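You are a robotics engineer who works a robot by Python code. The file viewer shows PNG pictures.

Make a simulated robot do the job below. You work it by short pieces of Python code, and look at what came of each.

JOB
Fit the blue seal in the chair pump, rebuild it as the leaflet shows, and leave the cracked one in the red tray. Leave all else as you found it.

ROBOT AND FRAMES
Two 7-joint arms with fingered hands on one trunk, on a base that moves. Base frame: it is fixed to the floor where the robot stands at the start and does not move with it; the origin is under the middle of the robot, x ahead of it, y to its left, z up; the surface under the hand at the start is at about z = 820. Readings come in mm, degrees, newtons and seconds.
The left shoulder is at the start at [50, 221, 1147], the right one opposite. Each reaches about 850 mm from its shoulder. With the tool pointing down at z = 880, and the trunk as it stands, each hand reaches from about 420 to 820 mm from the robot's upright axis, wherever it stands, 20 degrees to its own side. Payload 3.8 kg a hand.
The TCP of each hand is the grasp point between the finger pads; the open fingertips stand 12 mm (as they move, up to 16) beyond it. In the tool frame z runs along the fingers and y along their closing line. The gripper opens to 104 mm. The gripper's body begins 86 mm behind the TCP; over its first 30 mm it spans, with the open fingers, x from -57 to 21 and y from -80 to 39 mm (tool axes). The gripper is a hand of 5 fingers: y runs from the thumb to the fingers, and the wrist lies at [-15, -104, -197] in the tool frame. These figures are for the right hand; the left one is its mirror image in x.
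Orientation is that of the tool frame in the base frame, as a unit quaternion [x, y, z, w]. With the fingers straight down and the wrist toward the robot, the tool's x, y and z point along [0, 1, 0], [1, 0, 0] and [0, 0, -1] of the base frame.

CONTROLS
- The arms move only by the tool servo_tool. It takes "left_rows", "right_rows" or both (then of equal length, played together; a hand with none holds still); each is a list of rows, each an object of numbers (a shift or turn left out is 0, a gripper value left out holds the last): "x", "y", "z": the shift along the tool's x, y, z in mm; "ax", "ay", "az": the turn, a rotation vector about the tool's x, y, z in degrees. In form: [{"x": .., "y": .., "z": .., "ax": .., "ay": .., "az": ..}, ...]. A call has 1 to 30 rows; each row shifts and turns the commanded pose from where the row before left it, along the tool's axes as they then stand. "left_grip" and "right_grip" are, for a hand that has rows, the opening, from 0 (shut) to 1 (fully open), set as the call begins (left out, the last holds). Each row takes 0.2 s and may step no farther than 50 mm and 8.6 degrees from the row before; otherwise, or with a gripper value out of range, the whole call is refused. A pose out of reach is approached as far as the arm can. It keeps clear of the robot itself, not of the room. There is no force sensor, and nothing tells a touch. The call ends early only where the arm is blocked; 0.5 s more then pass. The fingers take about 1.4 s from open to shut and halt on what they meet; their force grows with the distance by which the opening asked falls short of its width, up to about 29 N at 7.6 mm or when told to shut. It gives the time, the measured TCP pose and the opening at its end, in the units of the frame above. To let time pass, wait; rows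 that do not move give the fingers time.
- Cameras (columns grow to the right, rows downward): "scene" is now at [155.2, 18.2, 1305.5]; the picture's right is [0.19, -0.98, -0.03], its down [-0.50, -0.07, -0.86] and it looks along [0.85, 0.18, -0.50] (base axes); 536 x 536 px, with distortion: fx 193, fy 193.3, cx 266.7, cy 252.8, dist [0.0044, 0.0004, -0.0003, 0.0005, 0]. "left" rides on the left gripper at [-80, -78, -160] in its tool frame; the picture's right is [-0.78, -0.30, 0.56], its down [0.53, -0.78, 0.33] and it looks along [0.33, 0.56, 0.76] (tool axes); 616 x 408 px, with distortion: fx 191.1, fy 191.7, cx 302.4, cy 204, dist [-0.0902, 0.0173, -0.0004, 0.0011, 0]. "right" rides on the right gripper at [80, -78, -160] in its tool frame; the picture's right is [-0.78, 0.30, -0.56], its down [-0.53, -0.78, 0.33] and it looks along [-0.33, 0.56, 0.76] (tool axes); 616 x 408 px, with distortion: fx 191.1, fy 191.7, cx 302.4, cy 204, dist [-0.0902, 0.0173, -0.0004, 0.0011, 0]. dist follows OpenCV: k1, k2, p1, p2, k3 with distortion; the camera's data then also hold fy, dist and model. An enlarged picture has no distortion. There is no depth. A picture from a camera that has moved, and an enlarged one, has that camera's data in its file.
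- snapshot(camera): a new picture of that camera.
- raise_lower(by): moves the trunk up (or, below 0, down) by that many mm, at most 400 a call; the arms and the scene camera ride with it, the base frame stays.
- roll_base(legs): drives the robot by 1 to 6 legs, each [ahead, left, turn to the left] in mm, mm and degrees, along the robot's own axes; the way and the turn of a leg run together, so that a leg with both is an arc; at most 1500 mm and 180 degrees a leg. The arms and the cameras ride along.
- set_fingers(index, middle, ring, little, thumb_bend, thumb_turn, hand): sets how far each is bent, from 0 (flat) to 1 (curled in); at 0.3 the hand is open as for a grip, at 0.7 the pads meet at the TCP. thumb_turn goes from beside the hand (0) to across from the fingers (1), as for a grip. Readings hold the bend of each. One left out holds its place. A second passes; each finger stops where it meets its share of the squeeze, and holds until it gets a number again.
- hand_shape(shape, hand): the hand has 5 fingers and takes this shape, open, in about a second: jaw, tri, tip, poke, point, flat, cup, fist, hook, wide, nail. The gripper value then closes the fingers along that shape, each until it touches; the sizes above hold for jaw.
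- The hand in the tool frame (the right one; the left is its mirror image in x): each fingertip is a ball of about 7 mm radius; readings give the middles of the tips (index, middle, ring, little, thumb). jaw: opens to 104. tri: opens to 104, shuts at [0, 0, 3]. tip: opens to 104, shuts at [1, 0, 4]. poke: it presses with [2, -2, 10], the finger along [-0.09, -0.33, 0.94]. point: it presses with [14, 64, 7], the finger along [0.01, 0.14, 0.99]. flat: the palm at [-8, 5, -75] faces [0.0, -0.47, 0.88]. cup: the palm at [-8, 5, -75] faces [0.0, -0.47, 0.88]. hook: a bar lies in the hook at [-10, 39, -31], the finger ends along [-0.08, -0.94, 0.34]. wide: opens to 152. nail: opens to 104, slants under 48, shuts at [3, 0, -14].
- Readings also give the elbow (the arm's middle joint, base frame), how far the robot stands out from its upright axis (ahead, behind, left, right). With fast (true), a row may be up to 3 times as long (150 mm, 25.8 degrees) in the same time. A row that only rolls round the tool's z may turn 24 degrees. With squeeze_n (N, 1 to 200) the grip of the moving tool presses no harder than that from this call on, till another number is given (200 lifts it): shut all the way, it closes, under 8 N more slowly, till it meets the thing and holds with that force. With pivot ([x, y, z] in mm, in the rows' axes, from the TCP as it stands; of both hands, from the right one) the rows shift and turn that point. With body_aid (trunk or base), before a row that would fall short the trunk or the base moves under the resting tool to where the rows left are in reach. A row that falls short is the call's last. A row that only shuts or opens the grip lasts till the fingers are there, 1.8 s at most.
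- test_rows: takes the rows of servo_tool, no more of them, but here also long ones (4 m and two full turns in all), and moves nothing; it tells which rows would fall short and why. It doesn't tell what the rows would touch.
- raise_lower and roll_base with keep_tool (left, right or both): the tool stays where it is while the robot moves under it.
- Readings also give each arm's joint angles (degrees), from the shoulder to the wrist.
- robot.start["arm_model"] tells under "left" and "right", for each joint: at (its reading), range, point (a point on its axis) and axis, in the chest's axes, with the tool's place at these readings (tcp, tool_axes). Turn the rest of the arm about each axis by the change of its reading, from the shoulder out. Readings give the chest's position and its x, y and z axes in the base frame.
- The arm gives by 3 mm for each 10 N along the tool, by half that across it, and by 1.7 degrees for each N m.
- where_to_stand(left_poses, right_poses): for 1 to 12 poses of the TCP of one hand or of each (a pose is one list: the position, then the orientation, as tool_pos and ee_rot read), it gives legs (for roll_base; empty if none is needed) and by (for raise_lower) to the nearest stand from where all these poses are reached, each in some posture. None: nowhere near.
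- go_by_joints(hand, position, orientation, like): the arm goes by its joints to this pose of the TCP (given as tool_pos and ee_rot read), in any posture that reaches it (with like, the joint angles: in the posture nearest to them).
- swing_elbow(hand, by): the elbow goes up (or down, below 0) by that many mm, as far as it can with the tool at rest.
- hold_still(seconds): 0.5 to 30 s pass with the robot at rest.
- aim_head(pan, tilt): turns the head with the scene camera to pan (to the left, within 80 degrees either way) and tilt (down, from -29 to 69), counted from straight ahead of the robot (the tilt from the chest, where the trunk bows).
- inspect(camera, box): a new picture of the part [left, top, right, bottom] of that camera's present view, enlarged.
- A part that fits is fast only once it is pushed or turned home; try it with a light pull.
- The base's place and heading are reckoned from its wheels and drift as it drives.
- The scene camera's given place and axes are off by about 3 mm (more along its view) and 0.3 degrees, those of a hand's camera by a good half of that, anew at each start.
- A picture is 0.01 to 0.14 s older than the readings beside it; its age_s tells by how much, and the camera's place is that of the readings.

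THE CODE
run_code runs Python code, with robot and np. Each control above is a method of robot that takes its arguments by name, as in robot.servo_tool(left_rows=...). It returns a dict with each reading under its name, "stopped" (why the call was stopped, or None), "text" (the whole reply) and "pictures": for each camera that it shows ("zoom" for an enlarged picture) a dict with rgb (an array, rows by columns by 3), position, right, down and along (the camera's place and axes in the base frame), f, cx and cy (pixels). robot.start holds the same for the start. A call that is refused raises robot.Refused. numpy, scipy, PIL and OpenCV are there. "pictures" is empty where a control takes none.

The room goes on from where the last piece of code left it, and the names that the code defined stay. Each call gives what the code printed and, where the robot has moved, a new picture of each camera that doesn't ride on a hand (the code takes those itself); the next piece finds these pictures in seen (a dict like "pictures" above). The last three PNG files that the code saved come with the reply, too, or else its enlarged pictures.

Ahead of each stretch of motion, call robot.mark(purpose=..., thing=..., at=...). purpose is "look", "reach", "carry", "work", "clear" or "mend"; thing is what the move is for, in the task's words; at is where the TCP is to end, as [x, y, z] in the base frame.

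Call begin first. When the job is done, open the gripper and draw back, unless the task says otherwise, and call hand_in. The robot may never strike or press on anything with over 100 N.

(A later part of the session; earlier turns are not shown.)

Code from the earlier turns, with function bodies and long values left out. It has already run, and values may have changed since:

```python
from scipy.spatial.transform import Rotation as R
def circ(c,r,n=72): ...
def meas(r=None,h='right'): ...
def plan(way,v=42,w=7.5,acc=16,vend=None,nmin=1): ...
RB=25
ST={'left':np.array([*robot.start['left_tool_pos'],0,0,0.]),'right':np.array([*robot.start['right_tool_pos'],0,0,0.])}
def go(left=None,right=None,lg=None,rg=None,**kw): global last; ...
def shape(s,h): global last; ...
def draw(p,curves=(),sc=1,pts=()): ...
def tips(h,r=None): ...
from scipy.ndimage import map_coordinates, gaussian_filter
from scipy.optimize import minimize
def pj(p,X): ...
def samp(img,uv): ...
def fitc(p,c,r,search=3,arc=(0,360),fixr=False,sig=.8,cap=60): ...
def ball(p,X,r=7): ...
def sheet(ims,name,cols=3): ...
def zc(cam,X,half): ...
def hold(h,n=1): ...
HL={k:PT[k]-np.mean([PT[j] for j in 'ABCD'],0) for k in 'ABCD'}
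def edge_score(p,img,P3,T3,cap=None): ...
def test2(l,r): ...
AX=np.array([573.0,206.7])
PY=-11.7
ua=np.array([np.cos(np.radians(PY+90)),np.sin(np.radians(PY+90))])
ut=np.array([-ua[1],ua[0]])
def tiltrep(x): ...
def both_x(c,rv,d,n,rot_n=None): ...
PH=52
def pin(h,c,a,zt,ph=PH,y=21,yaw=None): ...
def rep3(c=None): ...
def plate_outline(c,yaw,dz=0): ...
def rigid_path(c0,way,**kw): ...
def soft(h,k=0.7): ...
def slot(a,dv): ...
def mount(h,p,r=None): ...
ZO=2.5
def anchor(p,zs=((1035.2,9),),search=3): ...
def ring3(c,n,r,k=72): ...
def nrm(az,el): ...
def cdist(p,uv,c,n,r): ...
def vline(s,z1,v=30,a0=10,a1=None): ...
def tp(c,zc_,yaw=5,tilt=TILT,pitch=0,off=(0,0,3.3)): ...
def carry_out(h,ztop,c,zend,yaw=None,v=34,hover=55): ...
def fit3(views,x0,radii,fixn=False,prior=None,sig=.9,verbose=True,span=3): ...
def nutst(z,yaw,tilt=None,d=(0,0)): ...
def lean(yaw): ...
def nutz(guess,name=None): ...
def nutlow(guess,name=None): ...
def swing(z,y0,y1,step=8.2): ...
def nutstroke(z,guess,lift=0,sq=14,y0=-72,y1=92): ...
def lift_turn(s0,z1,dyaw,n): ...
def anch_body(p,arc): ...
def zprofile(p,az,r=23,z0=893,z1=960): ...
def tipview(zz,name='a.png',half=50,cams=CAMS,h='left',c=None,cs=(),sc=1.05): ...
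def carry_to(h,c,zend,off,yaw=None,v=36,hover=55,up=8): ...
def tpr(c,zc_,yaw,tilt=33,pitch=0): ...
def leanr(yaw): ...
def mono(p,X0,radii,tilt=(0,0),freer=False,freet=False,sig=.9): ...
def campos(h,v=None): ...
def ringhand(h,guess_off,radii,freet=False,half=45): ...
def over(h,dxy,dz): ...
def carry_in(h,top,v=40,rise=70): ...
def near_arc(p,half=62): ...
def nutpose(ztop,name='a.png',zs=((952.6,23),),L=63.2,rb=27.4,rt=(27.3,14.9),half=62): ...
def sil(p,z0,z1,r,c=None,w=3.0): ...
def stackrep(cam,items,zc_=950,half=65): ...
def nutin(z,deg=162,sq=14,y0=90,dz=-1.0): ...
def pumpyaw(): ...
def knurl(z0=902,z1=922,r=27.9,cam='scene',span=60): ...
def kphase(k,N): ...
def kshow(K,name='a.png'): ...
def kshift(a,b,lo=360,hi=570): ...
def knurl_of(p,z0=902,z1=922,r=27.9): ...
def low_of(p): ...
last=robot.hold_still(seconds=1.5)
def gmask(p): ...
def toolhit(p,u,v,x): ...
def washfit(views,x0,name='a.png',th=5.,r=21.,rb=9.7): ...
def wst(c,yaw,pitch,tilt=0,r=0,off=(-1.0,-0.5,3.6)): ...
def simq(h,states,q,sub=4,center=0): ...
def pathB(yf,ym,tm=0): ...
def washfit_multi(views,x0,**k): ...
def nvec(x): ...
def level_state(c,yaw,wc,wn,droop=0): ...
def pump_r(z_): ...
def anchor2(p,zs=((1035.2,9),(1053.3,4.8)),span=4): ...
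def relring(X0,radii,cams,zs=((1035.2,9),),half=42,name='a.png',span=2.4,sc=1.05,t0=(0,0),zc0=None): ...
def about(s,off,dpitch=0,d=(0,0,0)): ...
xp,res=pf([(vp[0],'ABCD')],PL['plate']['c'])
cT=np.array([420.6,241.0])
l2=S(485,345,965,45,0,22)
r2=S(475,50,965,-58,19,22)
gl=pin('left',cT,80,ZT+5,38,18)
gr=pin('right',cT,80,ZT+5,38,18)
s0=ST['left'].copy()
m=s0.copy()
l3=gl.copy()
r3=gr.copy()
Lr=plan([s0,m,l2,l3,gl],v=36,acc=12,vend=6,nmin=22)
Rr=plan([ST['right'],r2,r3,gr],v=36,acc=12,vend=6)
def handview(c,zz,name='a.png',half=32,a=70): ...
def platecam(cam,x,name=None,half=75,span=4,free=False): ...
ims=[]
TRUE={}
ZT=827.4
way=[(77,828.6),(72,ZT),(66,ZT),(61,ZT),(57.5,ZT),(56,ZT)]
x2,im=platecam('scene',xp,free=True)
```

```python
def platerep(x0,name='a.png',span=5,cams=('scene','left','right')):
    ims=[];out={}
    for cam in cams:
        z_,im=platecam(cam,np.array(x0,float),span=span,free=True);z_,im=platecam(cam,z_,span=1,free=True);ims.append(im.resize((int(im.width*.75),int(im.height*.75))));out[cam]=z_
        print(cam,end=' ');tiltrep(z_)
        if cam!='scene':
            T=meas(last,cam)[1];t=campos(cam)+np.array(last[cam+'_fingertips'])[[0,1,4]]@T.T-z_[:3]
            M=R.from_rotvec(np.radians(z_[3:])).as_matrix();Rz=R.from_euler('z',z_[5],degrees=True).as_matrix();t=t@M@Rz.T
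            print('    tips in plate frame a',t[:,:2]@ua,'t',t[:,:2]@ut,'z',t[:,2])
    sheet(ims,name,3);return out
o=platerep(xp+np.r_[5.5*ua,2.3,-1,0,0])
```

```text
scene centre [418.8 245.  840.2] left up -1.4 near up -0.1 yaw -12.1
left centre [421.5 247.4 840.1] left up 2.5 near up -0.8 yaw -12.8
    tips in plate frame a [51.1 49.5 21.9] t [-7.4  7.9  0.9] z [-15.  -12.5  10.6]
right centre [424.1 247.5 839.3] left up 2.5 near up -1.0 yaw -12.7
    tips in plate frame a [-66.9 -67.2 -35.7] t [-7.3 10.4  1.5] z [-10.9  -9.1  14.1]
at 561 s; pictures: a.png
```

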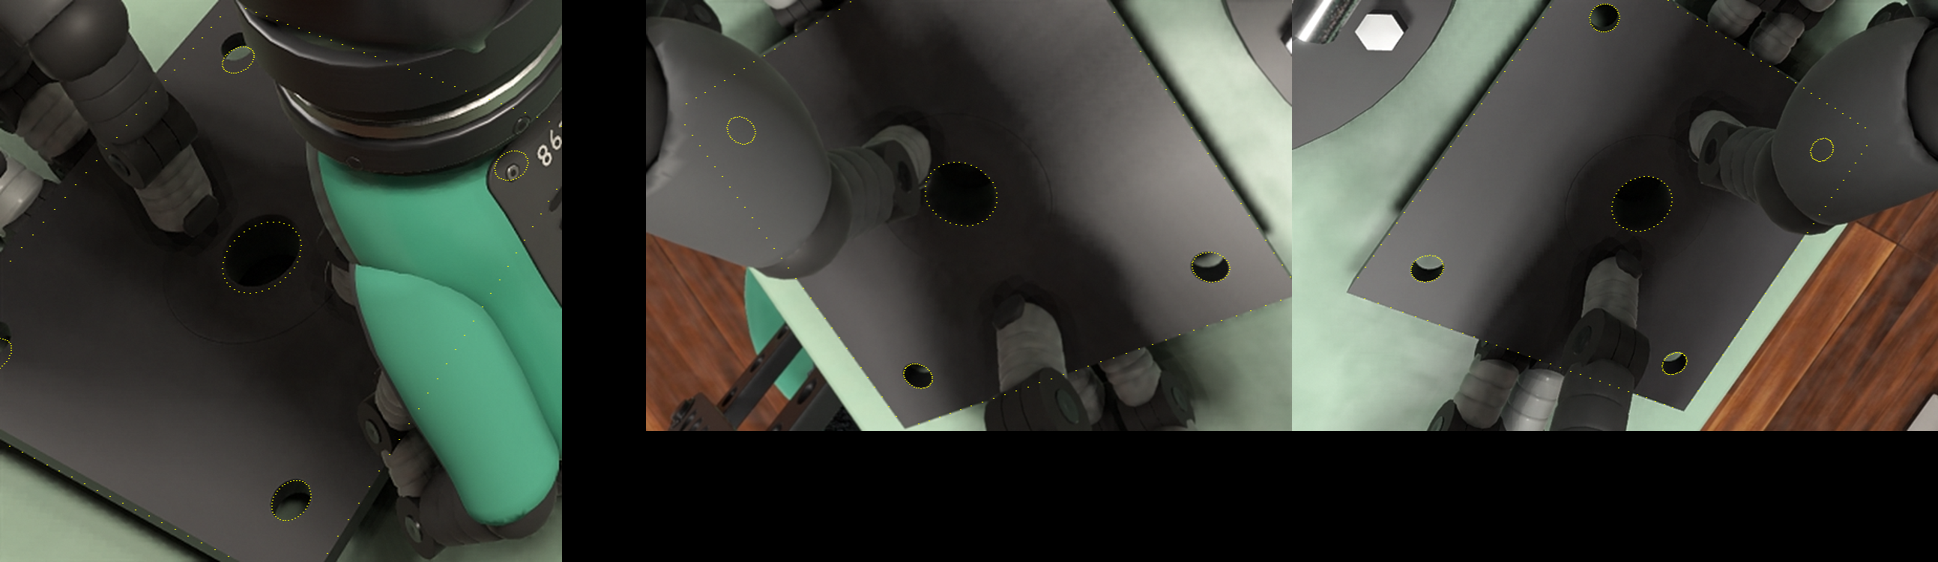

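```python
robot.mark(purpose='mend',thing='square plate (part 11)',at=[413,203,853])
way=[(55.3,828.8,41),(54.5,831,45.5),(53.7,833.6,50),(53,836,54),(52.3,837.5,58)]
go(right=[pin('right',cT,a,z_,ph,18) for a,z_,ph in way])
o=platerep(o['left']+np.r_[0,0,4,-4,0.8,0],cams=('left','right'),span=6)
handview(o['left'][:2],842,a=62,name='b.png')
```

```text
right t 562.0 pos [411.7 196.6 854.2] err [-0.   0.9 -0.7] rot err [-0.2  0.2 -0.2] w 21.3 q [  84.    9.  -92.   96. -108.   67.   11.] stopped None
left centre [418.9 246.7 842.8] left up -1.4 near up -2.1 yaw -12.6
    tips in plate frame a [49.6 49.6 20.5] t [-10.2   8.   -1.8] z [-12.8 -11.6   9.1]
right centre [421.9 244.7 852.6] left up -4.2 near up -2.6 yaw -13.4
    tips in plate frame a [-54.3 -56.2 -39. ] t [-9.5  9.5 -0.5] z [-18.8 -20.1  12.9]
at 562 s; pictures: scene, a.png, b.png
```

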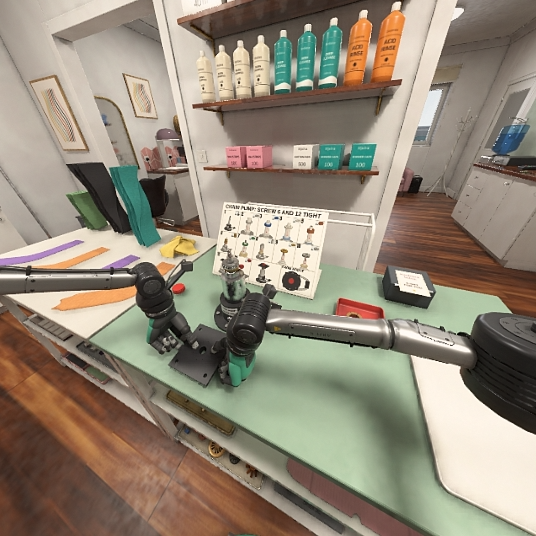

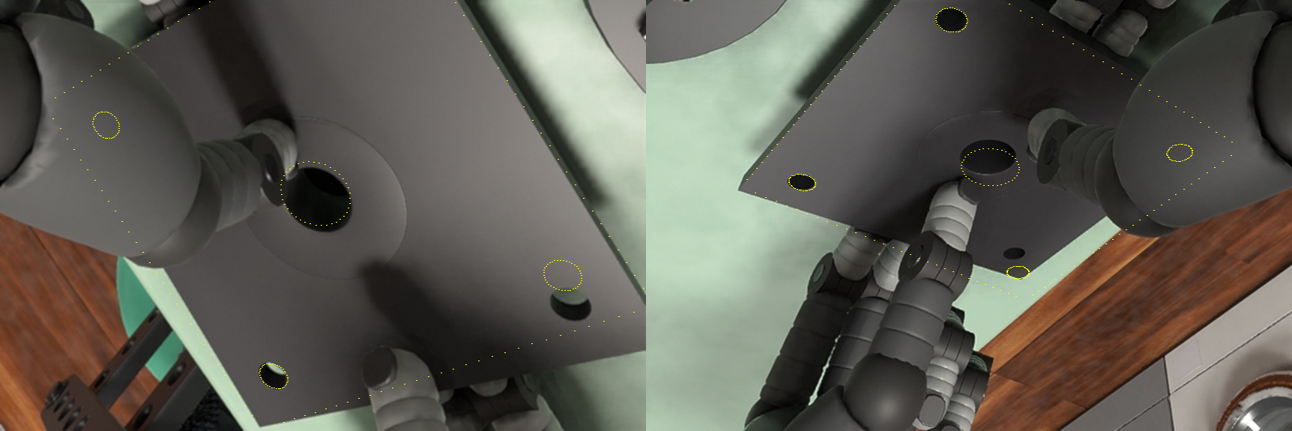

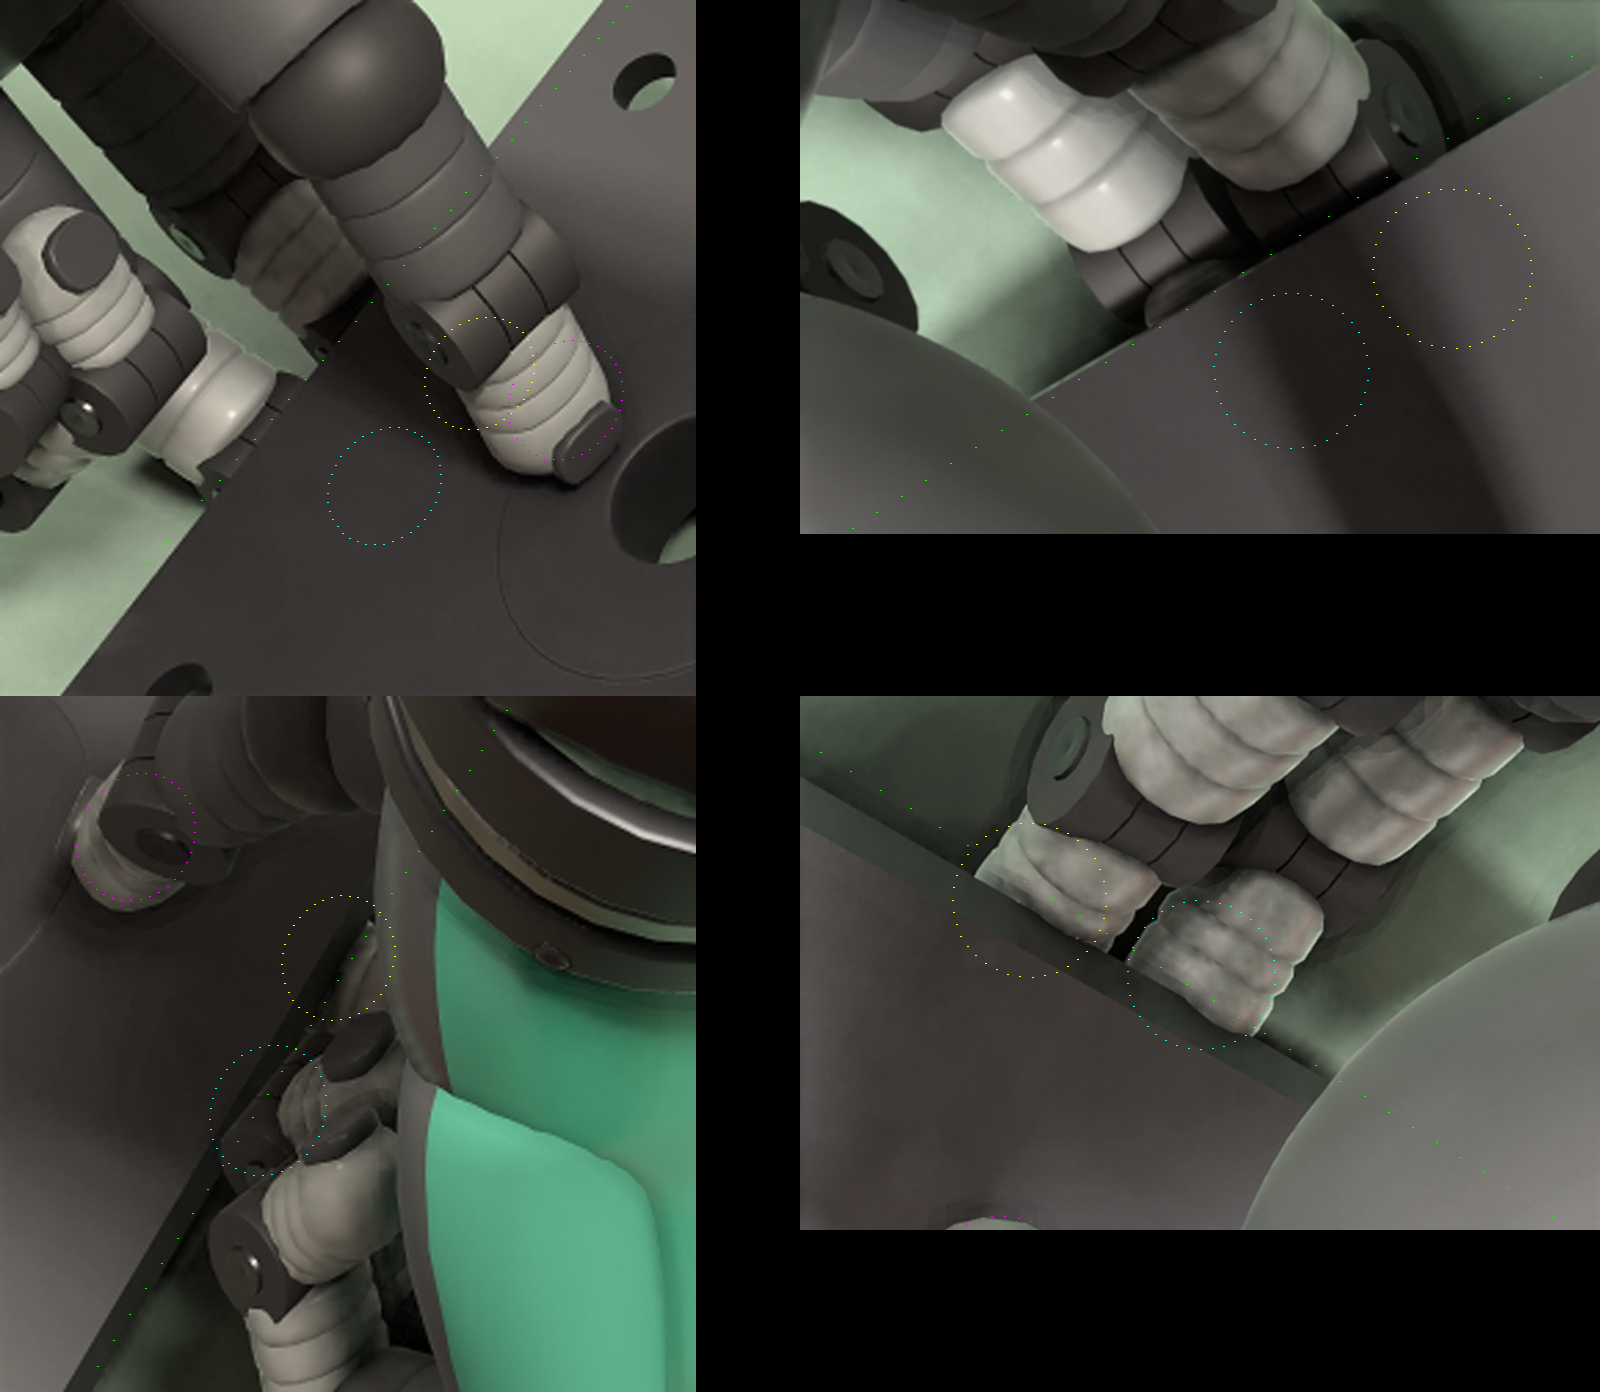

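```python
_t=np.linspace(0,2*np.pi,40,endpoint=False);_U=np.c_[np.cos(_t),np.sin(_t),0*_t];_Tg=np.c_[-np.sin(_t),np.cos(_t),0*_t]
_P=[HL[k]+4.3*_U for k in 'ABCD']+[9.6*_U];_G=[_Tg]*5
_e1=np.array(HL['D'])+np.array(HL['A']);_e1/=np.linalg.norm(_e1);_e2=np.cross([0,0,1.],_e1);_s=np.linspace(-55,55,30)
for a,b in ((_e1,_e2),(-_e1,_e2),(_e2,_e1),(-_e2,_e1)): _P.append(60*a+np.outer(_s,b));_G.append(np.tile(b,(30,1)))
_P=np.vstack(_P);_G=np.vstack(_G)
def platefit(v,x,spread=(4,4,4,3,3,1.5),n=1500,seed=0):
    from scipy.optimize import differential_evolution
    raw=np.sqrt(v['rgb'].astype(float))*16;x=np.array(x,float);sp=np.array(spread,float)
    def mk(sig):
        img=gaussian_filter(raw,(sig,sig,0));gy,gx=np.gradient(img,axis=(0,1));return gx,gy
    def sc(z_,g):
        M=R.from_rotvec(np.radians(z_[3:])).as_matrix();P=z_[:3]+_P@M.T;uv=pj(v,P);tg=pj(v,P+.3*_G@M.T)-uv;tg/=np.linalg.norm(tg,axis=1)[:,None]
        ok=(uv[:,0]>1)&(uv[:,1]>1)&(uv[:,0]<raw.shape[1]-2)&(uv[:,1]<raw.shape[0]-2)
        d=samp(g[0],uv)*tg[:,1:2]-samp(g[1],uv)*tg[:,0:1]
        return -np.mean(np.sqrt(np.linalg.norm(d,axis=1)+.3)*ok+(~ok)*.8)
    g=mk(2.2);o=differential_evolution(sc,list(zip(x-sp,x+sp)),args=(g,),maxiter=40,popsize=12,seed=seed,polish=False,tol=1e-4)
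    g=mk(.9);o=minimize(sc,o.x,args=(g,),method='Powell',options=dict(xtol=.01,ftol=1e-5,direc=np.eye(6)*.25))
    M=R.from_rotvec(np.radians(o.x[3:])).as_matrix();return o.x,draw(v,[o.x[:3]+_P@M.T],1.05)
def platerep(x0,name='a.png',spread=(4,4,4,3,3,1.5),cams=('left','right'),half=80):
    ims=[];out={}
    for cam in cams:
        v=zc(cam,x0[:3],half);z_,im=platefit(v,x0,spread);ims.append(im);out[cam]=z_;out[cam+'_v']=v
        print(cam,end=' ');tiltrep(z_)
        if cam!='scene':
            T=meas(last,cam)[1];t=campos(cam)+np.array(last[cam+'_fingertips'])[[0,1,4]]@T.T-z_[:3]
            M=R.from_rotvec(np.radians(z_[3:])).as_matrix();Rz=R.from_euler('z',z_[5],degrees=True).as_matrix();t=t@M@Rz.T
            print('    tips in plate frame a',t[:,:2]@ua,'t',t[:,:2]@ut,'z',t[:,2])
    sheet(ims,name,3);return out
import time;t0=time.time()
o=platerep(np.array([422,246,845,-4,0,0.3]),spread=(5,6,6,5,4,2));print(time.time()-t0)
```

```text
left centre [420.2 246.4 846.8] left up -3.5 near up -7.5 yaw -13.7
    tips in plate frame a [50.3 50.2 20.4] t [-7.2 10.8 -0.9] z [-15.6 -12.6   5.9]
right centre [421.7 250.1 842.8] left up -5.5 near up -4.1 yaw -13.6
    tips in plate frame a [-60.  -61.8 -45.4] t [-10.9   8.1  -2.8] z [-11.1 -12.   21.1]
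15.339302778244019
at 562 s; pictures: a.png
```

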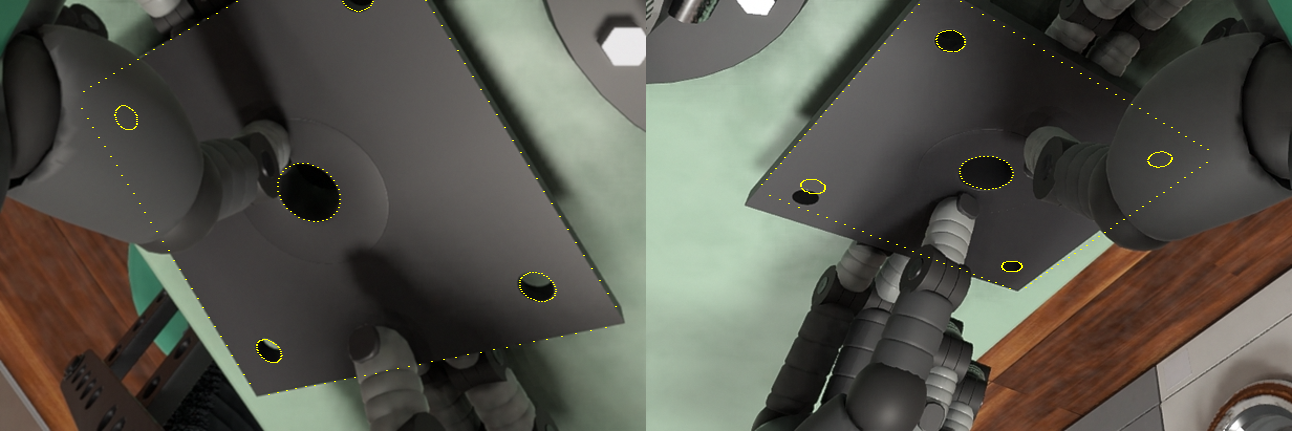

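```python
print(ua,ut,PY,PH)
o=platerep(np.array([420.2,246.4,846.8,-5,-6.7,-0.8]),spread=(4,4,4,4,5,1.5))
```

```text
[0.2 1. ] [-1.   0.2] -11.7 52
left centre [420.  246.1 846.3] left up -3.5 near up -7.4 yaw -13.7
    tips in plate frame a [50.6 50.5 20.7] t [-7.4 10.6 -1.1] z [-15.1 -12.2   6.4]
right centre [422.3 247.1 846.1] left up -3.3 near up -7.5 yaw -13.6
    tips in plate frame a [-57.3 -59.2 -41.6] t [-8.9 10.1 -2.6] z [-12.4 -12.1  19.6]
at 562 s; pictures: a.png
```

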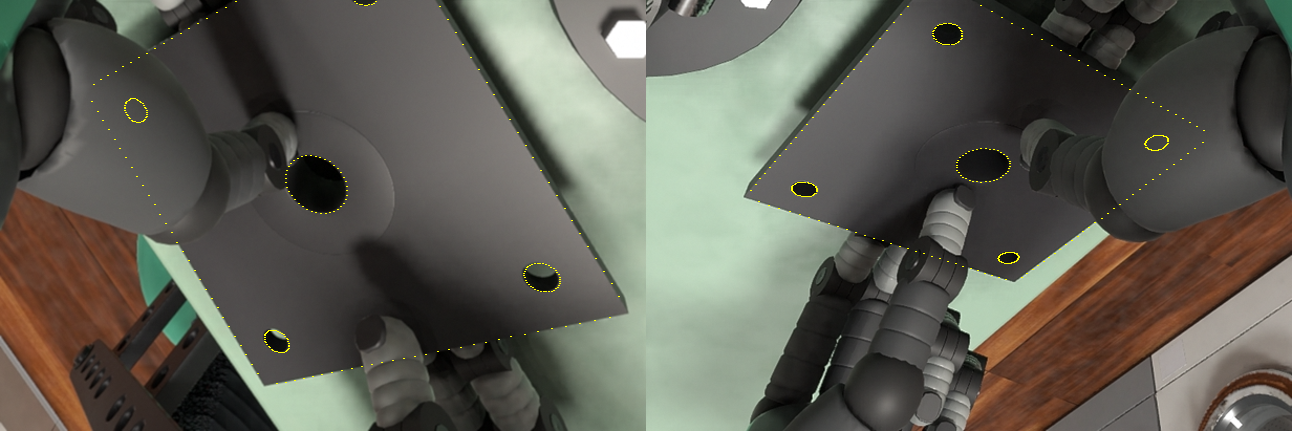

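```python
cP=np.array([421.0,246.6])
print(np.abs(_P).max(0))
for h in ('left','right'): print(h,np.round(last[h+'_joint angles']),np.array(last[h+'_fingertips']),campos(h)-ST[h][:3])
for ph in (52,56):
    Ls=[pin('left',cP,51,837,ph,18),pin('left',cP,51,950,ph,18),pin('left',cP,51,1072,ph,18),pin('left',AX,51,1072,ph,18),pin('left',AX,51,1022,ph,18),pin('left',AX,85,1022,ph,18)]
    Rs=[pin('right',cP,52,837,ph,18),pin('right',cP,52,950,ph,18),pin('right',cP,52,1072,ph,18),pin('right',AX,52,1072,ph,18),pin('right',AX,52,1022,ph,18),pin('right',AX,85,1022,ph,18)]
    print(ph,test2(Ls,Rs))
    for h,ss in (('left',Ls),('right',Rs)):
        q,e=simq(h,[ST[h]]+ss,np.array(last[h+'_joint angles']),sub=8);print(h,e);print(np.round(q))
print([ (j['range']) for j in robot.start['arm_model']['left']['joints']] if 'joints' in robot.start['arm_model']['left'] else robot.start['arm_model']['left'])
```

```text
[70.8 70.8  0. ]
left [-44. 114.  32. 113.  96. -63. 116.] [[ -8.9  17.    2.9]
 [  9.3  16.7   2.5]
 [ 24.8  -7.3 -55. ]
 [ 35.3  -8.9 -62.5]
 [  0.3 -19.2   2.8]] [-1.8 -1.1  0.3]
right [  84.    9.  -92.   96. -108.   67.   11.] [[ 10.   15.8   4. ]
 [ -8.9  18.6   3.4]
 [-24.8  -6.7 -55.1]
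 [-36.1  -8.4 -62. ]
 [ -0.5 -18.9   2.9]] [ 0.1 -0.5 -1.1]
52 every row is in reach
left fingertips at the last pose, as now bent (base frame): [[599.0, 287.0, 1024.0], [581.0, 291.0, 1024.0], [572.0, 324.0, 1079.0], [562.0, 330.0, 1085.0], [586.0, 267.0, 1053.0]]
right fingertips at the last pose, as now bent (base frame): [[566.0, 123.0, 1025.0], [548.0, 125.0, 1024.0], [526.0, 98.0, 1080.0], [515.0, 95.0, 1085.0], [562.0, 145.0, 1053.0]]
left 0.01102739710252112
[[-47. 108.  35. 105. 111. -63.  99.]
 [-33. 104.  40. 108. 114. -81. 103.]
 [-24. 109.  47. 101. 123. -95. 105.]
 [-47. 141.  52.  60. 135. -91.  91.]
 [-50. 139.  51.  65. 134. -85.  91.]
 [-52. 139.  50.  58. 134. -88.  86.]]
right 0.015385540134070988
[[  86.    4.  -93.   91. -105.   72.   10.]
 [  95.    3.  -83.   93.  -96.   82.   11.]
 [ 105.    0.  -73.   87.  -86.   93.    9.]
 [ 107.   -4.  -74.   52.  -88.   93.  -20.]
 [ 101.   -2.  -76.   57.  -90.   89.  -19.]
 [ 100.    5.  -76.   67.  -89.   90.  -17.]]
56 every row is in reach
left fingertips at the last pose, as now bent (base frame): [[599.0, 287.0, 1024.0], [581.0, 291.0, 1024.0], [573.0, 328.0, 1077.0], [563.0, 335.0, 1082.0], [586.0, 269.0, 1054.0]]
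right fingertips at the last pose, as now bent (base frame): [[566.0, 123.0, 1025.0], [548.0, 125.0, 1024.0], [526.0, 94.0, 1077.0], [514.0, 91.0, 1082.0], [561.0, 143.0, 1055.0]]
left 0.012790156369911624
[[-49. 107.  36. 103. 115. -63.  94.]
 [-35. 103.  41. 106. 117. -81. 100.]
 [-26. 108.  47. 100. 125. -95. 103.]
 [-48. 141.  52.  58. 138. -92.  89.]
 [-52. 138.  51.  62. 137. -86.  89.]
 [-54. 139.  51.  55. 137. -89.  84.]]
right 0.007689702622542142
[[  85.    6.  -92.   94. -107.   68.   11.]
 [  94.    6.  -83.   96.  -97.   78.   11.]
 [ 104.    3.  -73.   91.  -87.   89.   10.]
 [ 105.   -0.  -73.   58.  -87.   90.  -19.]
 [ 100.    2.  -75.   62.  -90.   86.  -18.]
 [  99.    9.  -75.   71.  -89.   86.  -16.]]
{'at': [13.56, 68.47, 26.54, 120.05, 70.85, -93.33, 18.92], 'range': [[-66.0, 170.0], [-23.0, 147.0], [-147.0, 147.0], [2.0, 144.0], [-164.0, 164.0], [-115.0, 115.0], [-172.0, 172.0]], 'point': [[39.7, 152.0, 0.2], [39.7, 221.0, 0.3], [47.2, 302.5, -31.0], [87.7, 497.5, -85.7], [166.9, 489.7, -11.2], [306.4, 417.5, 147.1], [345.3, 417.5, 108.3]], 'axis': [[0.0, -1.0, -0.0001], [0.9721, 0.0, 0.2346], [-0.0861, -0.9303, 0.3566], [0.6297, -0.3282, -0.7041], [-0.6252, 0.3239, -0.7101], [-0.229, -0.9459, -0.2299], [-0.7085, 0.0, 0.7057]], 'slides': [False, False, False, False, False, False, False], 'tcp': [437.6, 402.5, -33.4], 'tool_axes': [[0.0001, 1.0, 0.0002], [0.99, -0.0002, 0.1411], [0.1411, 0.0001, -0.99]]}
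at 562 s; pictures: scene
```

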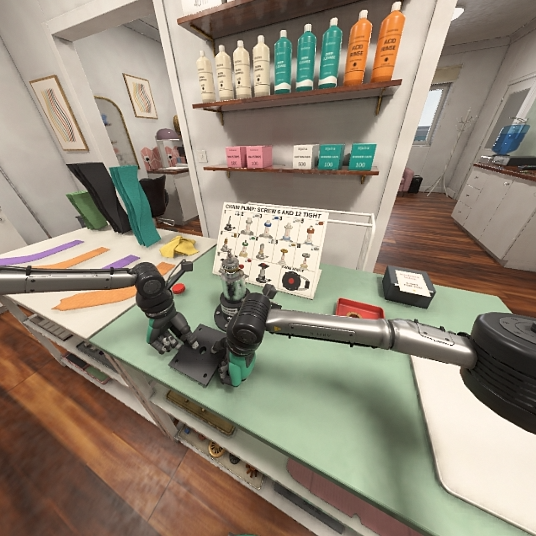

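```python
robot.mark(purpose='reach',thing='square plate',at=list(pin('left',cP,50.5,837,52,18)[:3]))
e=pin('left',cP,50.5,836.5,52,18); print(e)
# pitch about the fingertips
n=4;Ls=[]
for i in range(n):
    f=(i+1)/n
    Ls.append(pin('left',cT+(cP-cT)*f,56+(50.5-56)*f,827.4+(836.5-827.4)*f,38+14*f,18))
print(np.array(Ls))
go(left=Ls)
o=platerep(np.array([421,246.5,850,-2,-5,-0.8]),spread=(5,5,6,6,6,2))
```

```text
[430.1 288.2 853.1  78.3   0.   52. ]
[[430.1 285.2 844.6  78.3   0.   41.5]
 [430.1 286.1 847.5  78.3   0.   45. ]
 [430.1 287.2 850.4  78.3   0.   48.5]
 [430.1 288.2 853.1  78.3   0.   52. ]]
left t 563.3 pos [428.6 286.2 853.5] err [-1.5 -2.   0.4] rot err [-0.1 -0.   0.1] w 21.1 q [-47. 108.  34. 106. 111. -63.  99.] stopped None
left centre [421.1 247.6 849.4] left up -0.4 near up 0.5 yaw -13.6
    tips in plate frame a [49.4 48.4 26.1] t [-8.1  8.4  1.4] z [-14.5 -13.8  17.1]
right centre [421.9 246.9 849.1] left up -0.7 near up 0.2 yaw -13.2
    tips in plate frame a [-58.1 -57.5 -40. ] t [-8.5  8.6  0.2] z [-12.9 -12.2  18.8]
at 563 s; pictures: scene, a.png
```

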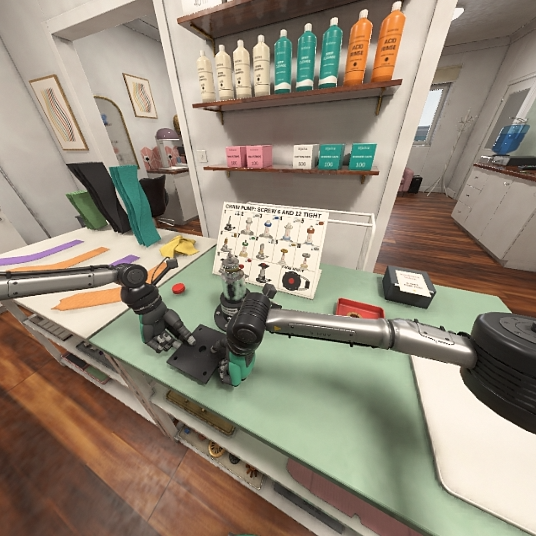

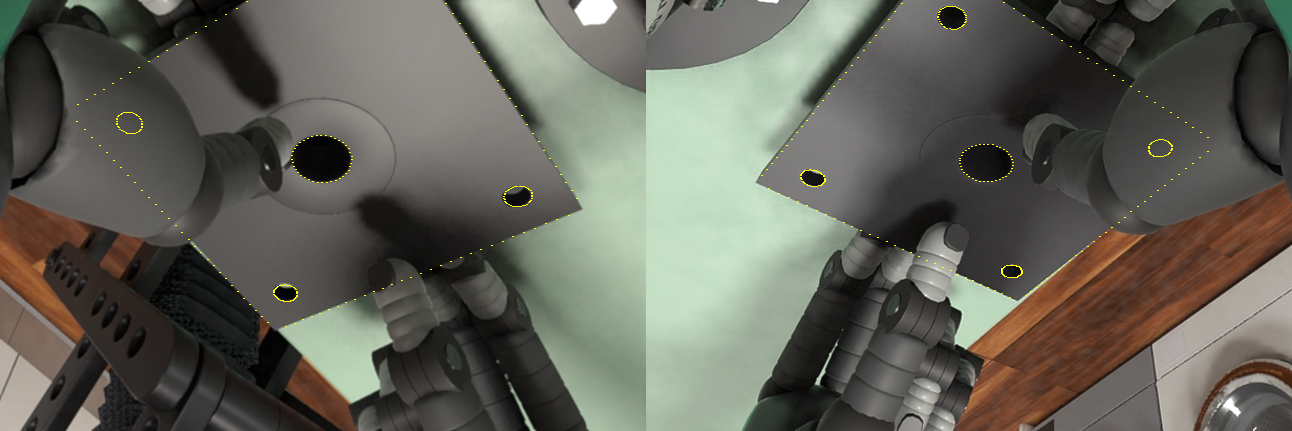

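```python
cP=np.array([421.5,247.0])
robot.mark(purpose='reach',thing='square plate',at=list(pin('right',cP,52,837,52,18)[:3]))
n=3;Rs=[]
a0=58.2
for i in range(n):
    f=(i+1)/n
    Rs.append(pin('right',cT+(cP-cT)*f,52.3+(52.0-52.3)*f,837.5-0.5*f,58-6*f,18))
print(ST['right'],np.array(Rs))
go(right=Rs)
o=platerep(np.array([421.5,247.5,849.3,0,0,-0.6]),spread=(5,5,4,4,4,2))
```

```text
[ 411.7  195.7  854.9 -101.7    0.    58. ] [[ 412.2  198.4  854.5 -101.7    0.    56. ]
 [ 412.6  201.1  854.1 -101.7    0.    54. ]
 [ 413.1  203.7  853.6 -101.7    0.    52. ]]
right t 564.4 pos [413.9 203.4 853.4] err [ 0.8 -0.3 -0.2] rot err [ 0.1  0.2 -0.2] w 21.3 q [  86.    3.  -92.   90. -105.   72.   10.] stopped None
left centre [421.2 247.9 850.2] left up 0.1 near up -2.5 yaw -13.3
    tips in plate frame a [47.2 46.6 25.1] t [-7.9  9.1 -0.2] z [-14.3 -13.2  17. ]
right centre [422.8 249.  848.2] left up 0.0 near up -2.2 yaw -13.2
    tips in plate frame a [-54.8 -55.  -32.8] t [-9.5  7.2 -1.6] z [-12.9 -11.7  17.4]
at 564 s; pictures: scene, a.png
```

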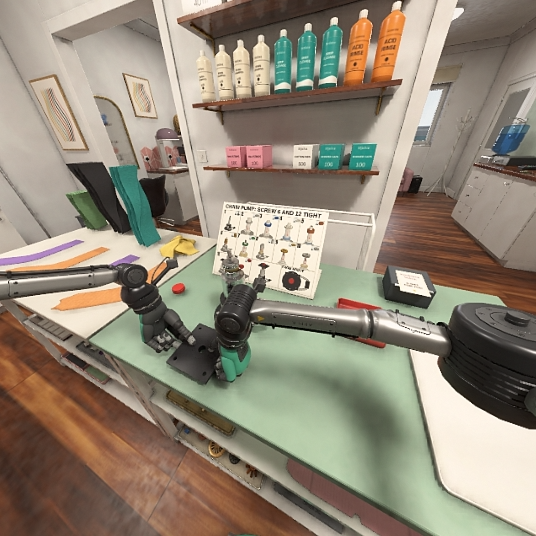

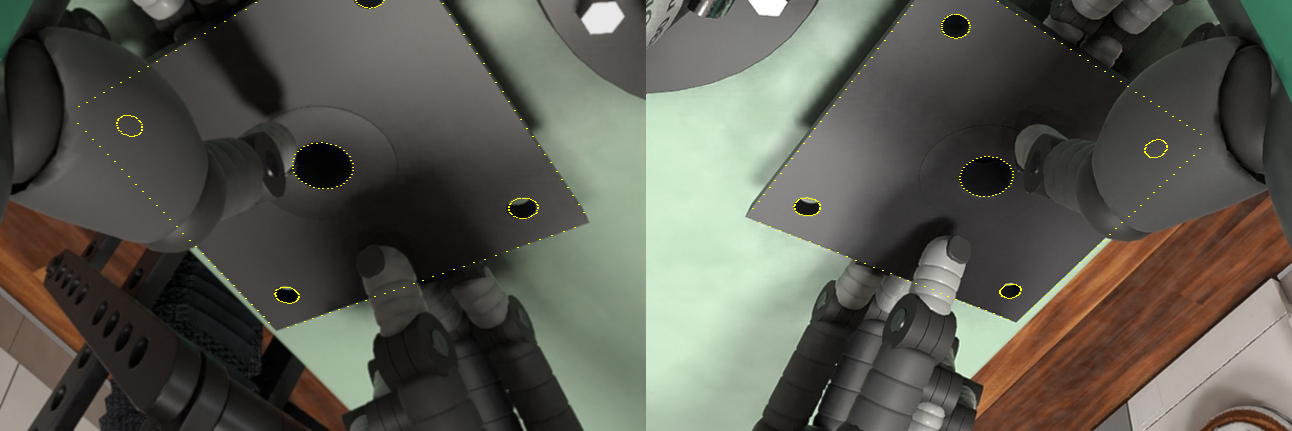

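```python
robot.mark(purpose='reach',thing='square plate',at=list(ST['left'][:3]))
go(left=hold('left',1),right=hold('right',1),lg=0,rg=0,squeeze_n=14)
o=platerep(np.array([422,248.4,853,0,-1,-0.4]),spread=(5,5,5,5,6,3))
```

```text
left t 567.3 pos [430.5 287.2 853.2] err [ 0.4 -1.   0.1] rot err [-0.3  0.1  0.2] w 12.7 q [-47. 108.  34. 106. 111. -63.  99.] stopped None
right t 567.3 pos [413.9 203.6 853.3] err [ 0.8 -0.1 -0.3] rot err [ 0.4  0.1 -0.4] w 12.3 q [  86.    3.  -92.   90. -105.   72.   10.] stopped None
left centre [420.9 250.5 852.2] left up 1.4 near up -1.2 yaw -13.7
    tips in plate frame a [46.1 45.  37.4] t [-7.7  9.7  0.6] z [-15.5 -16.2   0.8]
right centre [422.3 249.8 849.5] left up 0.1 near up -1.8 yaw -13.4
    tips in plate frame a [-53.7 -53.4 -45.9] t [-9.6  8.  -1.5] z [-12.8 -12.3   4.4]
at 567 s; pictures: scene, a.png
```

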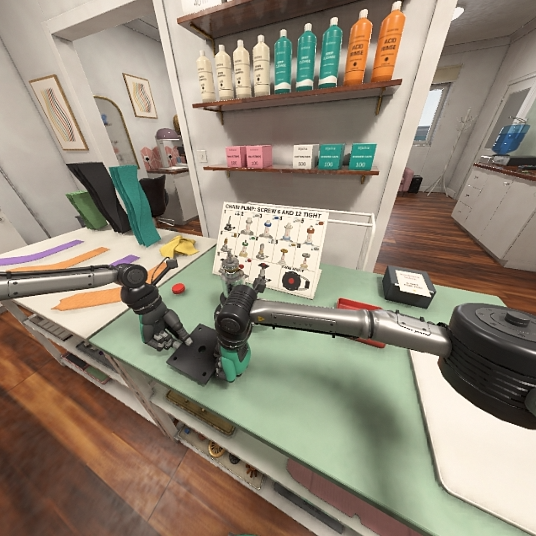

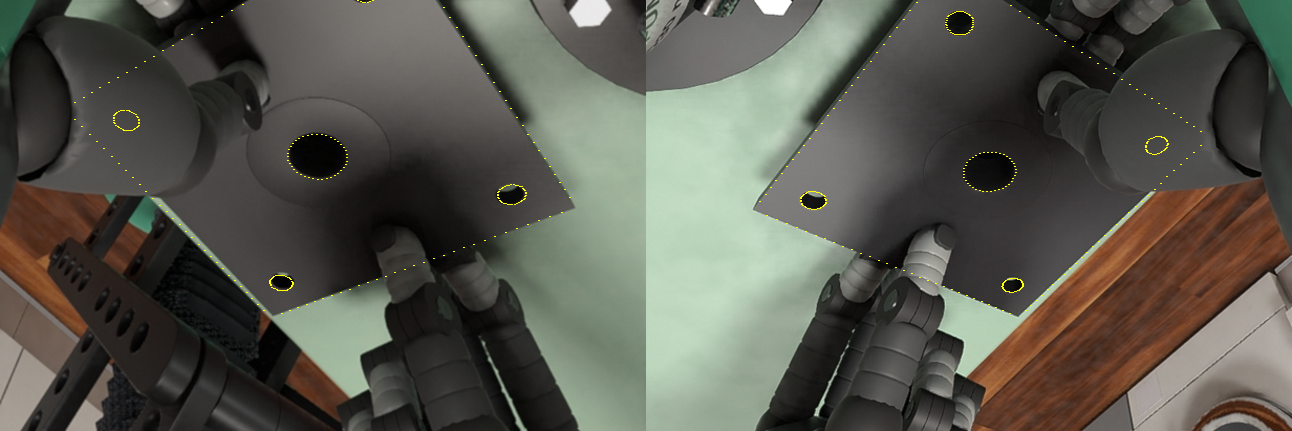

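```python
c0=np.array([421.6,250.1,850.6]);fw=-ut
rv=1.5*ua-0.6*fw
D=np.r_[AX-c0[:2],1081-c0[2]]
P_=rigid_path(c0,[[0,0,60,1.8,rv[0],rv[1]],[D[0]*.18,D[1]*.18,D[2]+3,1.8,rv[0],rv[1]],[D[0],D[1],D[2],1.8,rv[0],rv[1]]],v=24,acc=8)
print(len(P_['left']),P_['left'][-1],P_['right'][-1],RB)
print(test2(P_['left'][:30],P_['right'][:30]).split('\n')[0])
robot.mark(purpose='carry',thing='square plate',at=list(P_['left'][-1][:3]))
go(**P_)
o=platerep(np.array([*AX,1081,0,0,1.2]),spread=(5,5,5,5,6,3))
```

```text
18 [ 580.4  245.  1083.1   80.1    1.5   52.6] [ 566.   160.1 1084.5  -99.9   -1.5   51.4] 25
every row is in reach
left t 571.4 pos [ 581.4  244.2 1081.9] err [ 1.  -0.8 -1.2] rot err [-0.3  0.1  0.1] w 12.2 q [-48. 141.  52.  60. 136. -91.  94.] stopped None
right t 571.4 pos [ 567.3  159.6 1085.5] err [ 1.3 -0.5  1. ] rot err [ 0.2 -0.1 -0.1] w 13.2 q [110.  -4. -80.  49. -80.  91. -24.] stopped None
left centre [ 571.   204.8 1080.4] left up -0.7 near up 0.2 yaw -12.1
    tips in plate frame a [47.4 46.8 37.4] t [-6.6  9.8  0.5] z [-12.3 -13.2   3. ]
right centre [ 574.5  205.5 1080.1] left up -1.1 near up 0.0 yaw -11.8
    tips in plate frame a [-54.6 -53.6 -45.4] t [-11.    6.9  -3.8] z [-10.9 -11.9   4.1]
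at 571 s; pictures: scene, a.png
```

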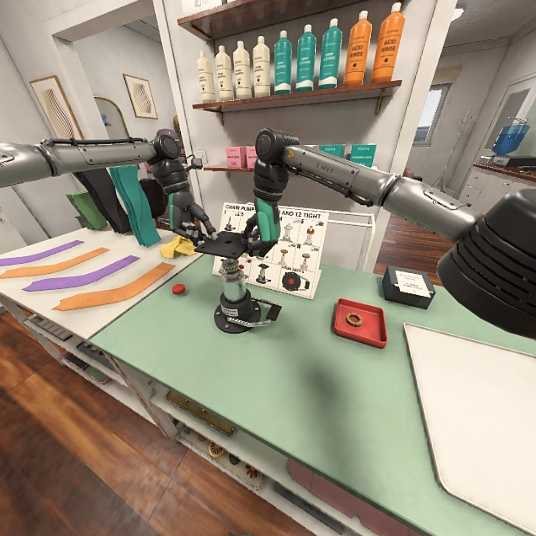

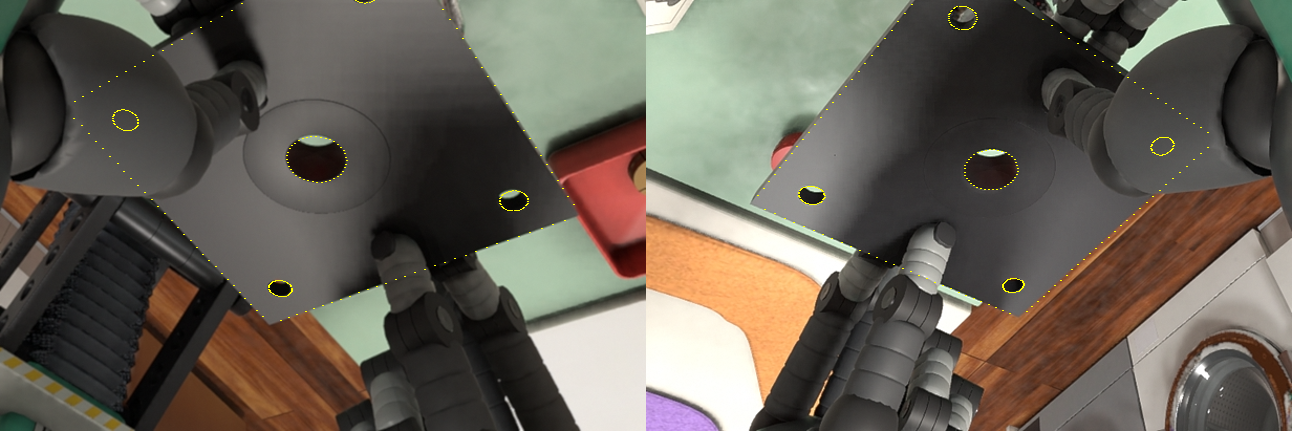

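```python
o2=platerep(np.array([*AX,1080.3,0,0,1.0]),spread=(4,4,4,2,2,1.5),cams=('scene',),half=110,name='a.png')
v=o2['scene_v']
im=draw(v,[circ([*AX,z],r) for z,r in ((1017.7,20),(976,33),(893,47))],1.6);sheet([im],'b.png',1)
```

```text
scene centre [ 573.7  206.  1078.3] left up -1.4 near up 0.0 yaw -11.6
at 571 s; pictures: a.png, b.png
```

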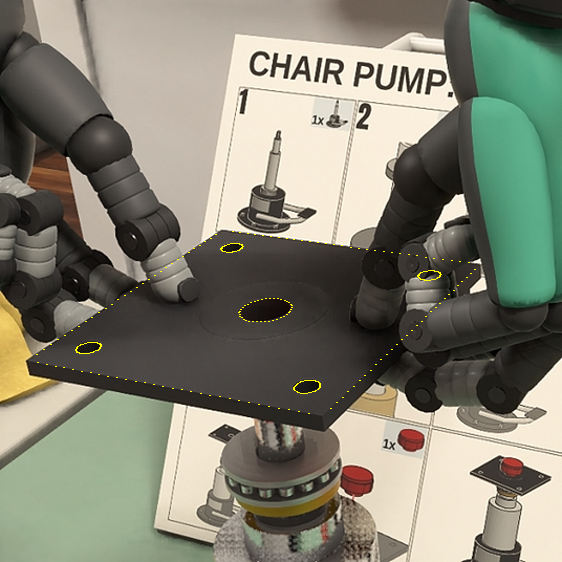

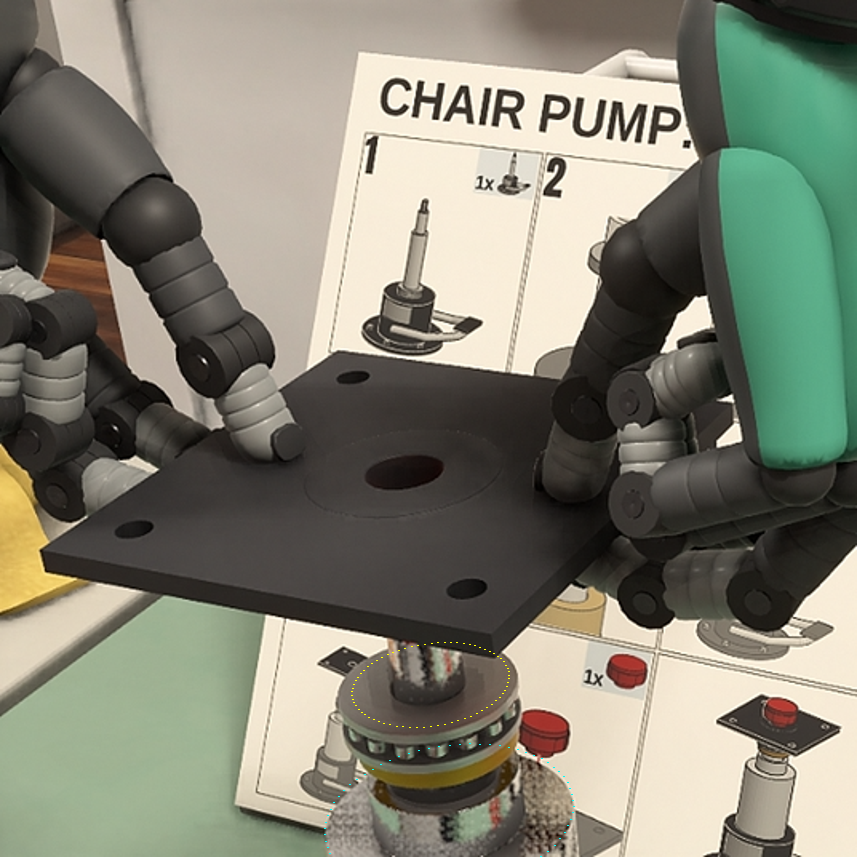

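```python
c1=np.array([573.1,205.4,1080.0]);rv=np.r_[0.9*fw,0.2]
B=both_x(c1,rv,[0,1.1,-22.5],5,rot_n=2)
robot.mark(purpose='carry',thing='square plate',at=list(B['left'][-1][:3]))
go(**B)
o=platerep(np.array([*AX,1057.5,0,0,1.2]),spread=(4,4,4,3,3,2))
ims=[]
for cam in ('left','right','scene'):
    v=zc(cam,[*AX,1055],28 if cam!='scene' else 35);ims.append(draw(v,[],1.05))
sheet(ims,'b.png',3)
```

```text
left t 572.8 pos [ 581.6  245.6 1061.7] err [ 1.4 -0.5  0.4] rot err [-0.3  0.1  0.3] w 12.3 q [-48. 140.  51.  63. 135. -88.  94.] stopped None
right t 572.8 pos [ 568.4  161.5 1061.8] err [2.3 0.4 0.5] rot err [ 0.2  0.2 -0.3] w 13.2 q [109.  -3. -85.  52. -76.  87. -24.] stopped None
left centre [ 573.2  206.6 1059. ] left up 0.2 near up 0.4 yaw -11.7
    tips in plate frame a [47.9 47.2 37.9] t [-5.6 10.8  1.5] z [-12.3 -13.3   3. ]
right centre [ 576.3  206.9 1058.4] left up -0.2 near up 0.1 yaw -11.7
    tips in plate frame a [-54.2 -53.2 -45. ] t [-10.7   7.2  -3.6] z [-11.1 -12.    3.9]
at 573 s; pictures: scene, a.png, b.png
```

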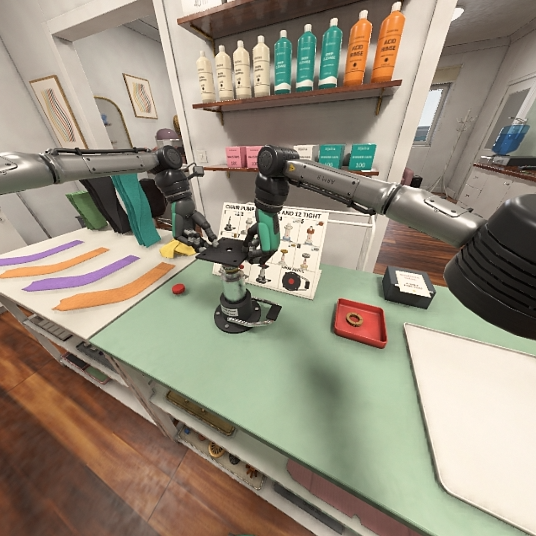

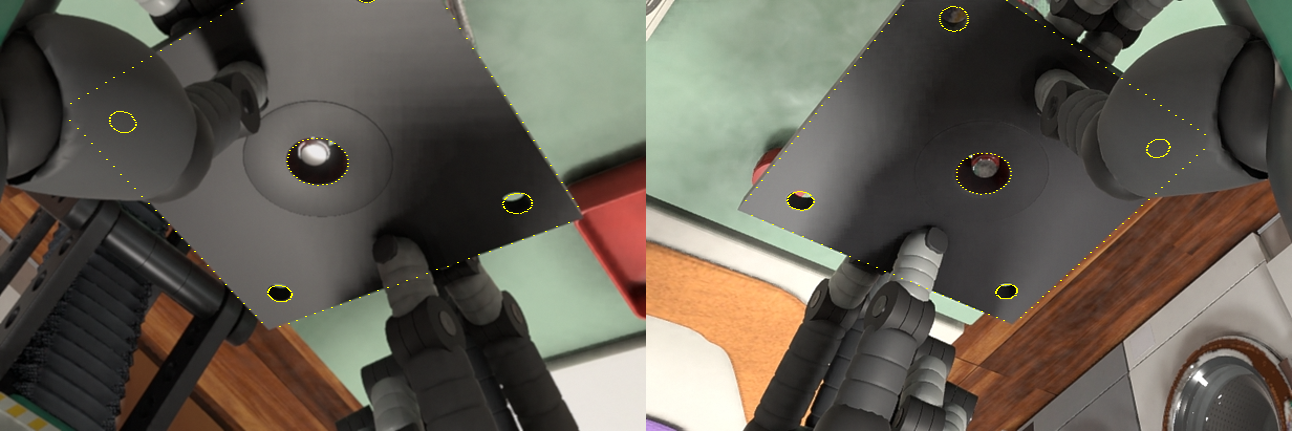

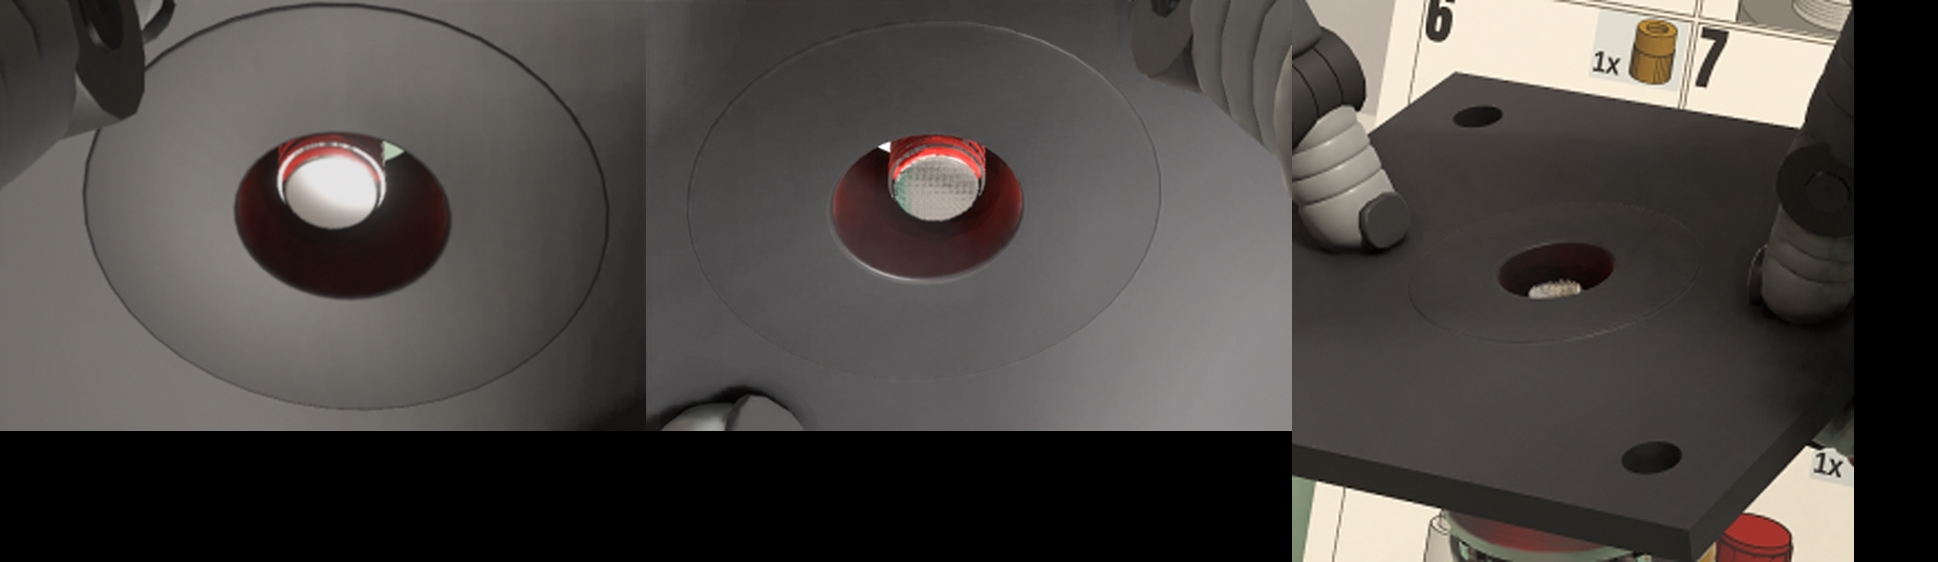

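```python
def borestud(zt,name='b.png',rs=4.45):
    rays=[];ims=[]
    for cam in ('left','right'):
        x=o[cam];v=zc(cam,x[:3],28)
        cb,rb,_=fitc(v,x[:3],9.6,search=2,fixr=True)
        cs_,r_,_=fitc(v,[cb[0]-1,cb[1],cb[2]-(zt-1053.3)],rs,search=3,fixr=True)
        w=cs_-v['position'];w/=np.linalg.norm(w);rays.append((cs_-cb,w));print(cam,cs_-cb)
        ims.append(draw(v,[circ(cb,9.6),circ(cs_,rs)],1.05))
    A=sum(np.eye(3)-np.outer(w,w) for p,w in rays);b=sum((np.eye(3)-np.outer(w,w))@p for p,w in rays)
    X=np.linalg.solve(A,b);sheet(ims,name,3);np.set_printoptions(precision=2);print('stud - bore',X,[np.linalg.norm(np.cross(X-p,w)) for p,w in rays]);np.set_printoptions(precision=1);return X
X=borestud(1058)
```

```text
left [-1.6 -0.3 -4.7]
right [-1.3  1.2 -4.7]
stud - bore [-0.98  0.34 -3.68] [np.float64(0.012534692113675798), np.float64(0.012534692113675739)]
at 573 s; pictures: b.png
```

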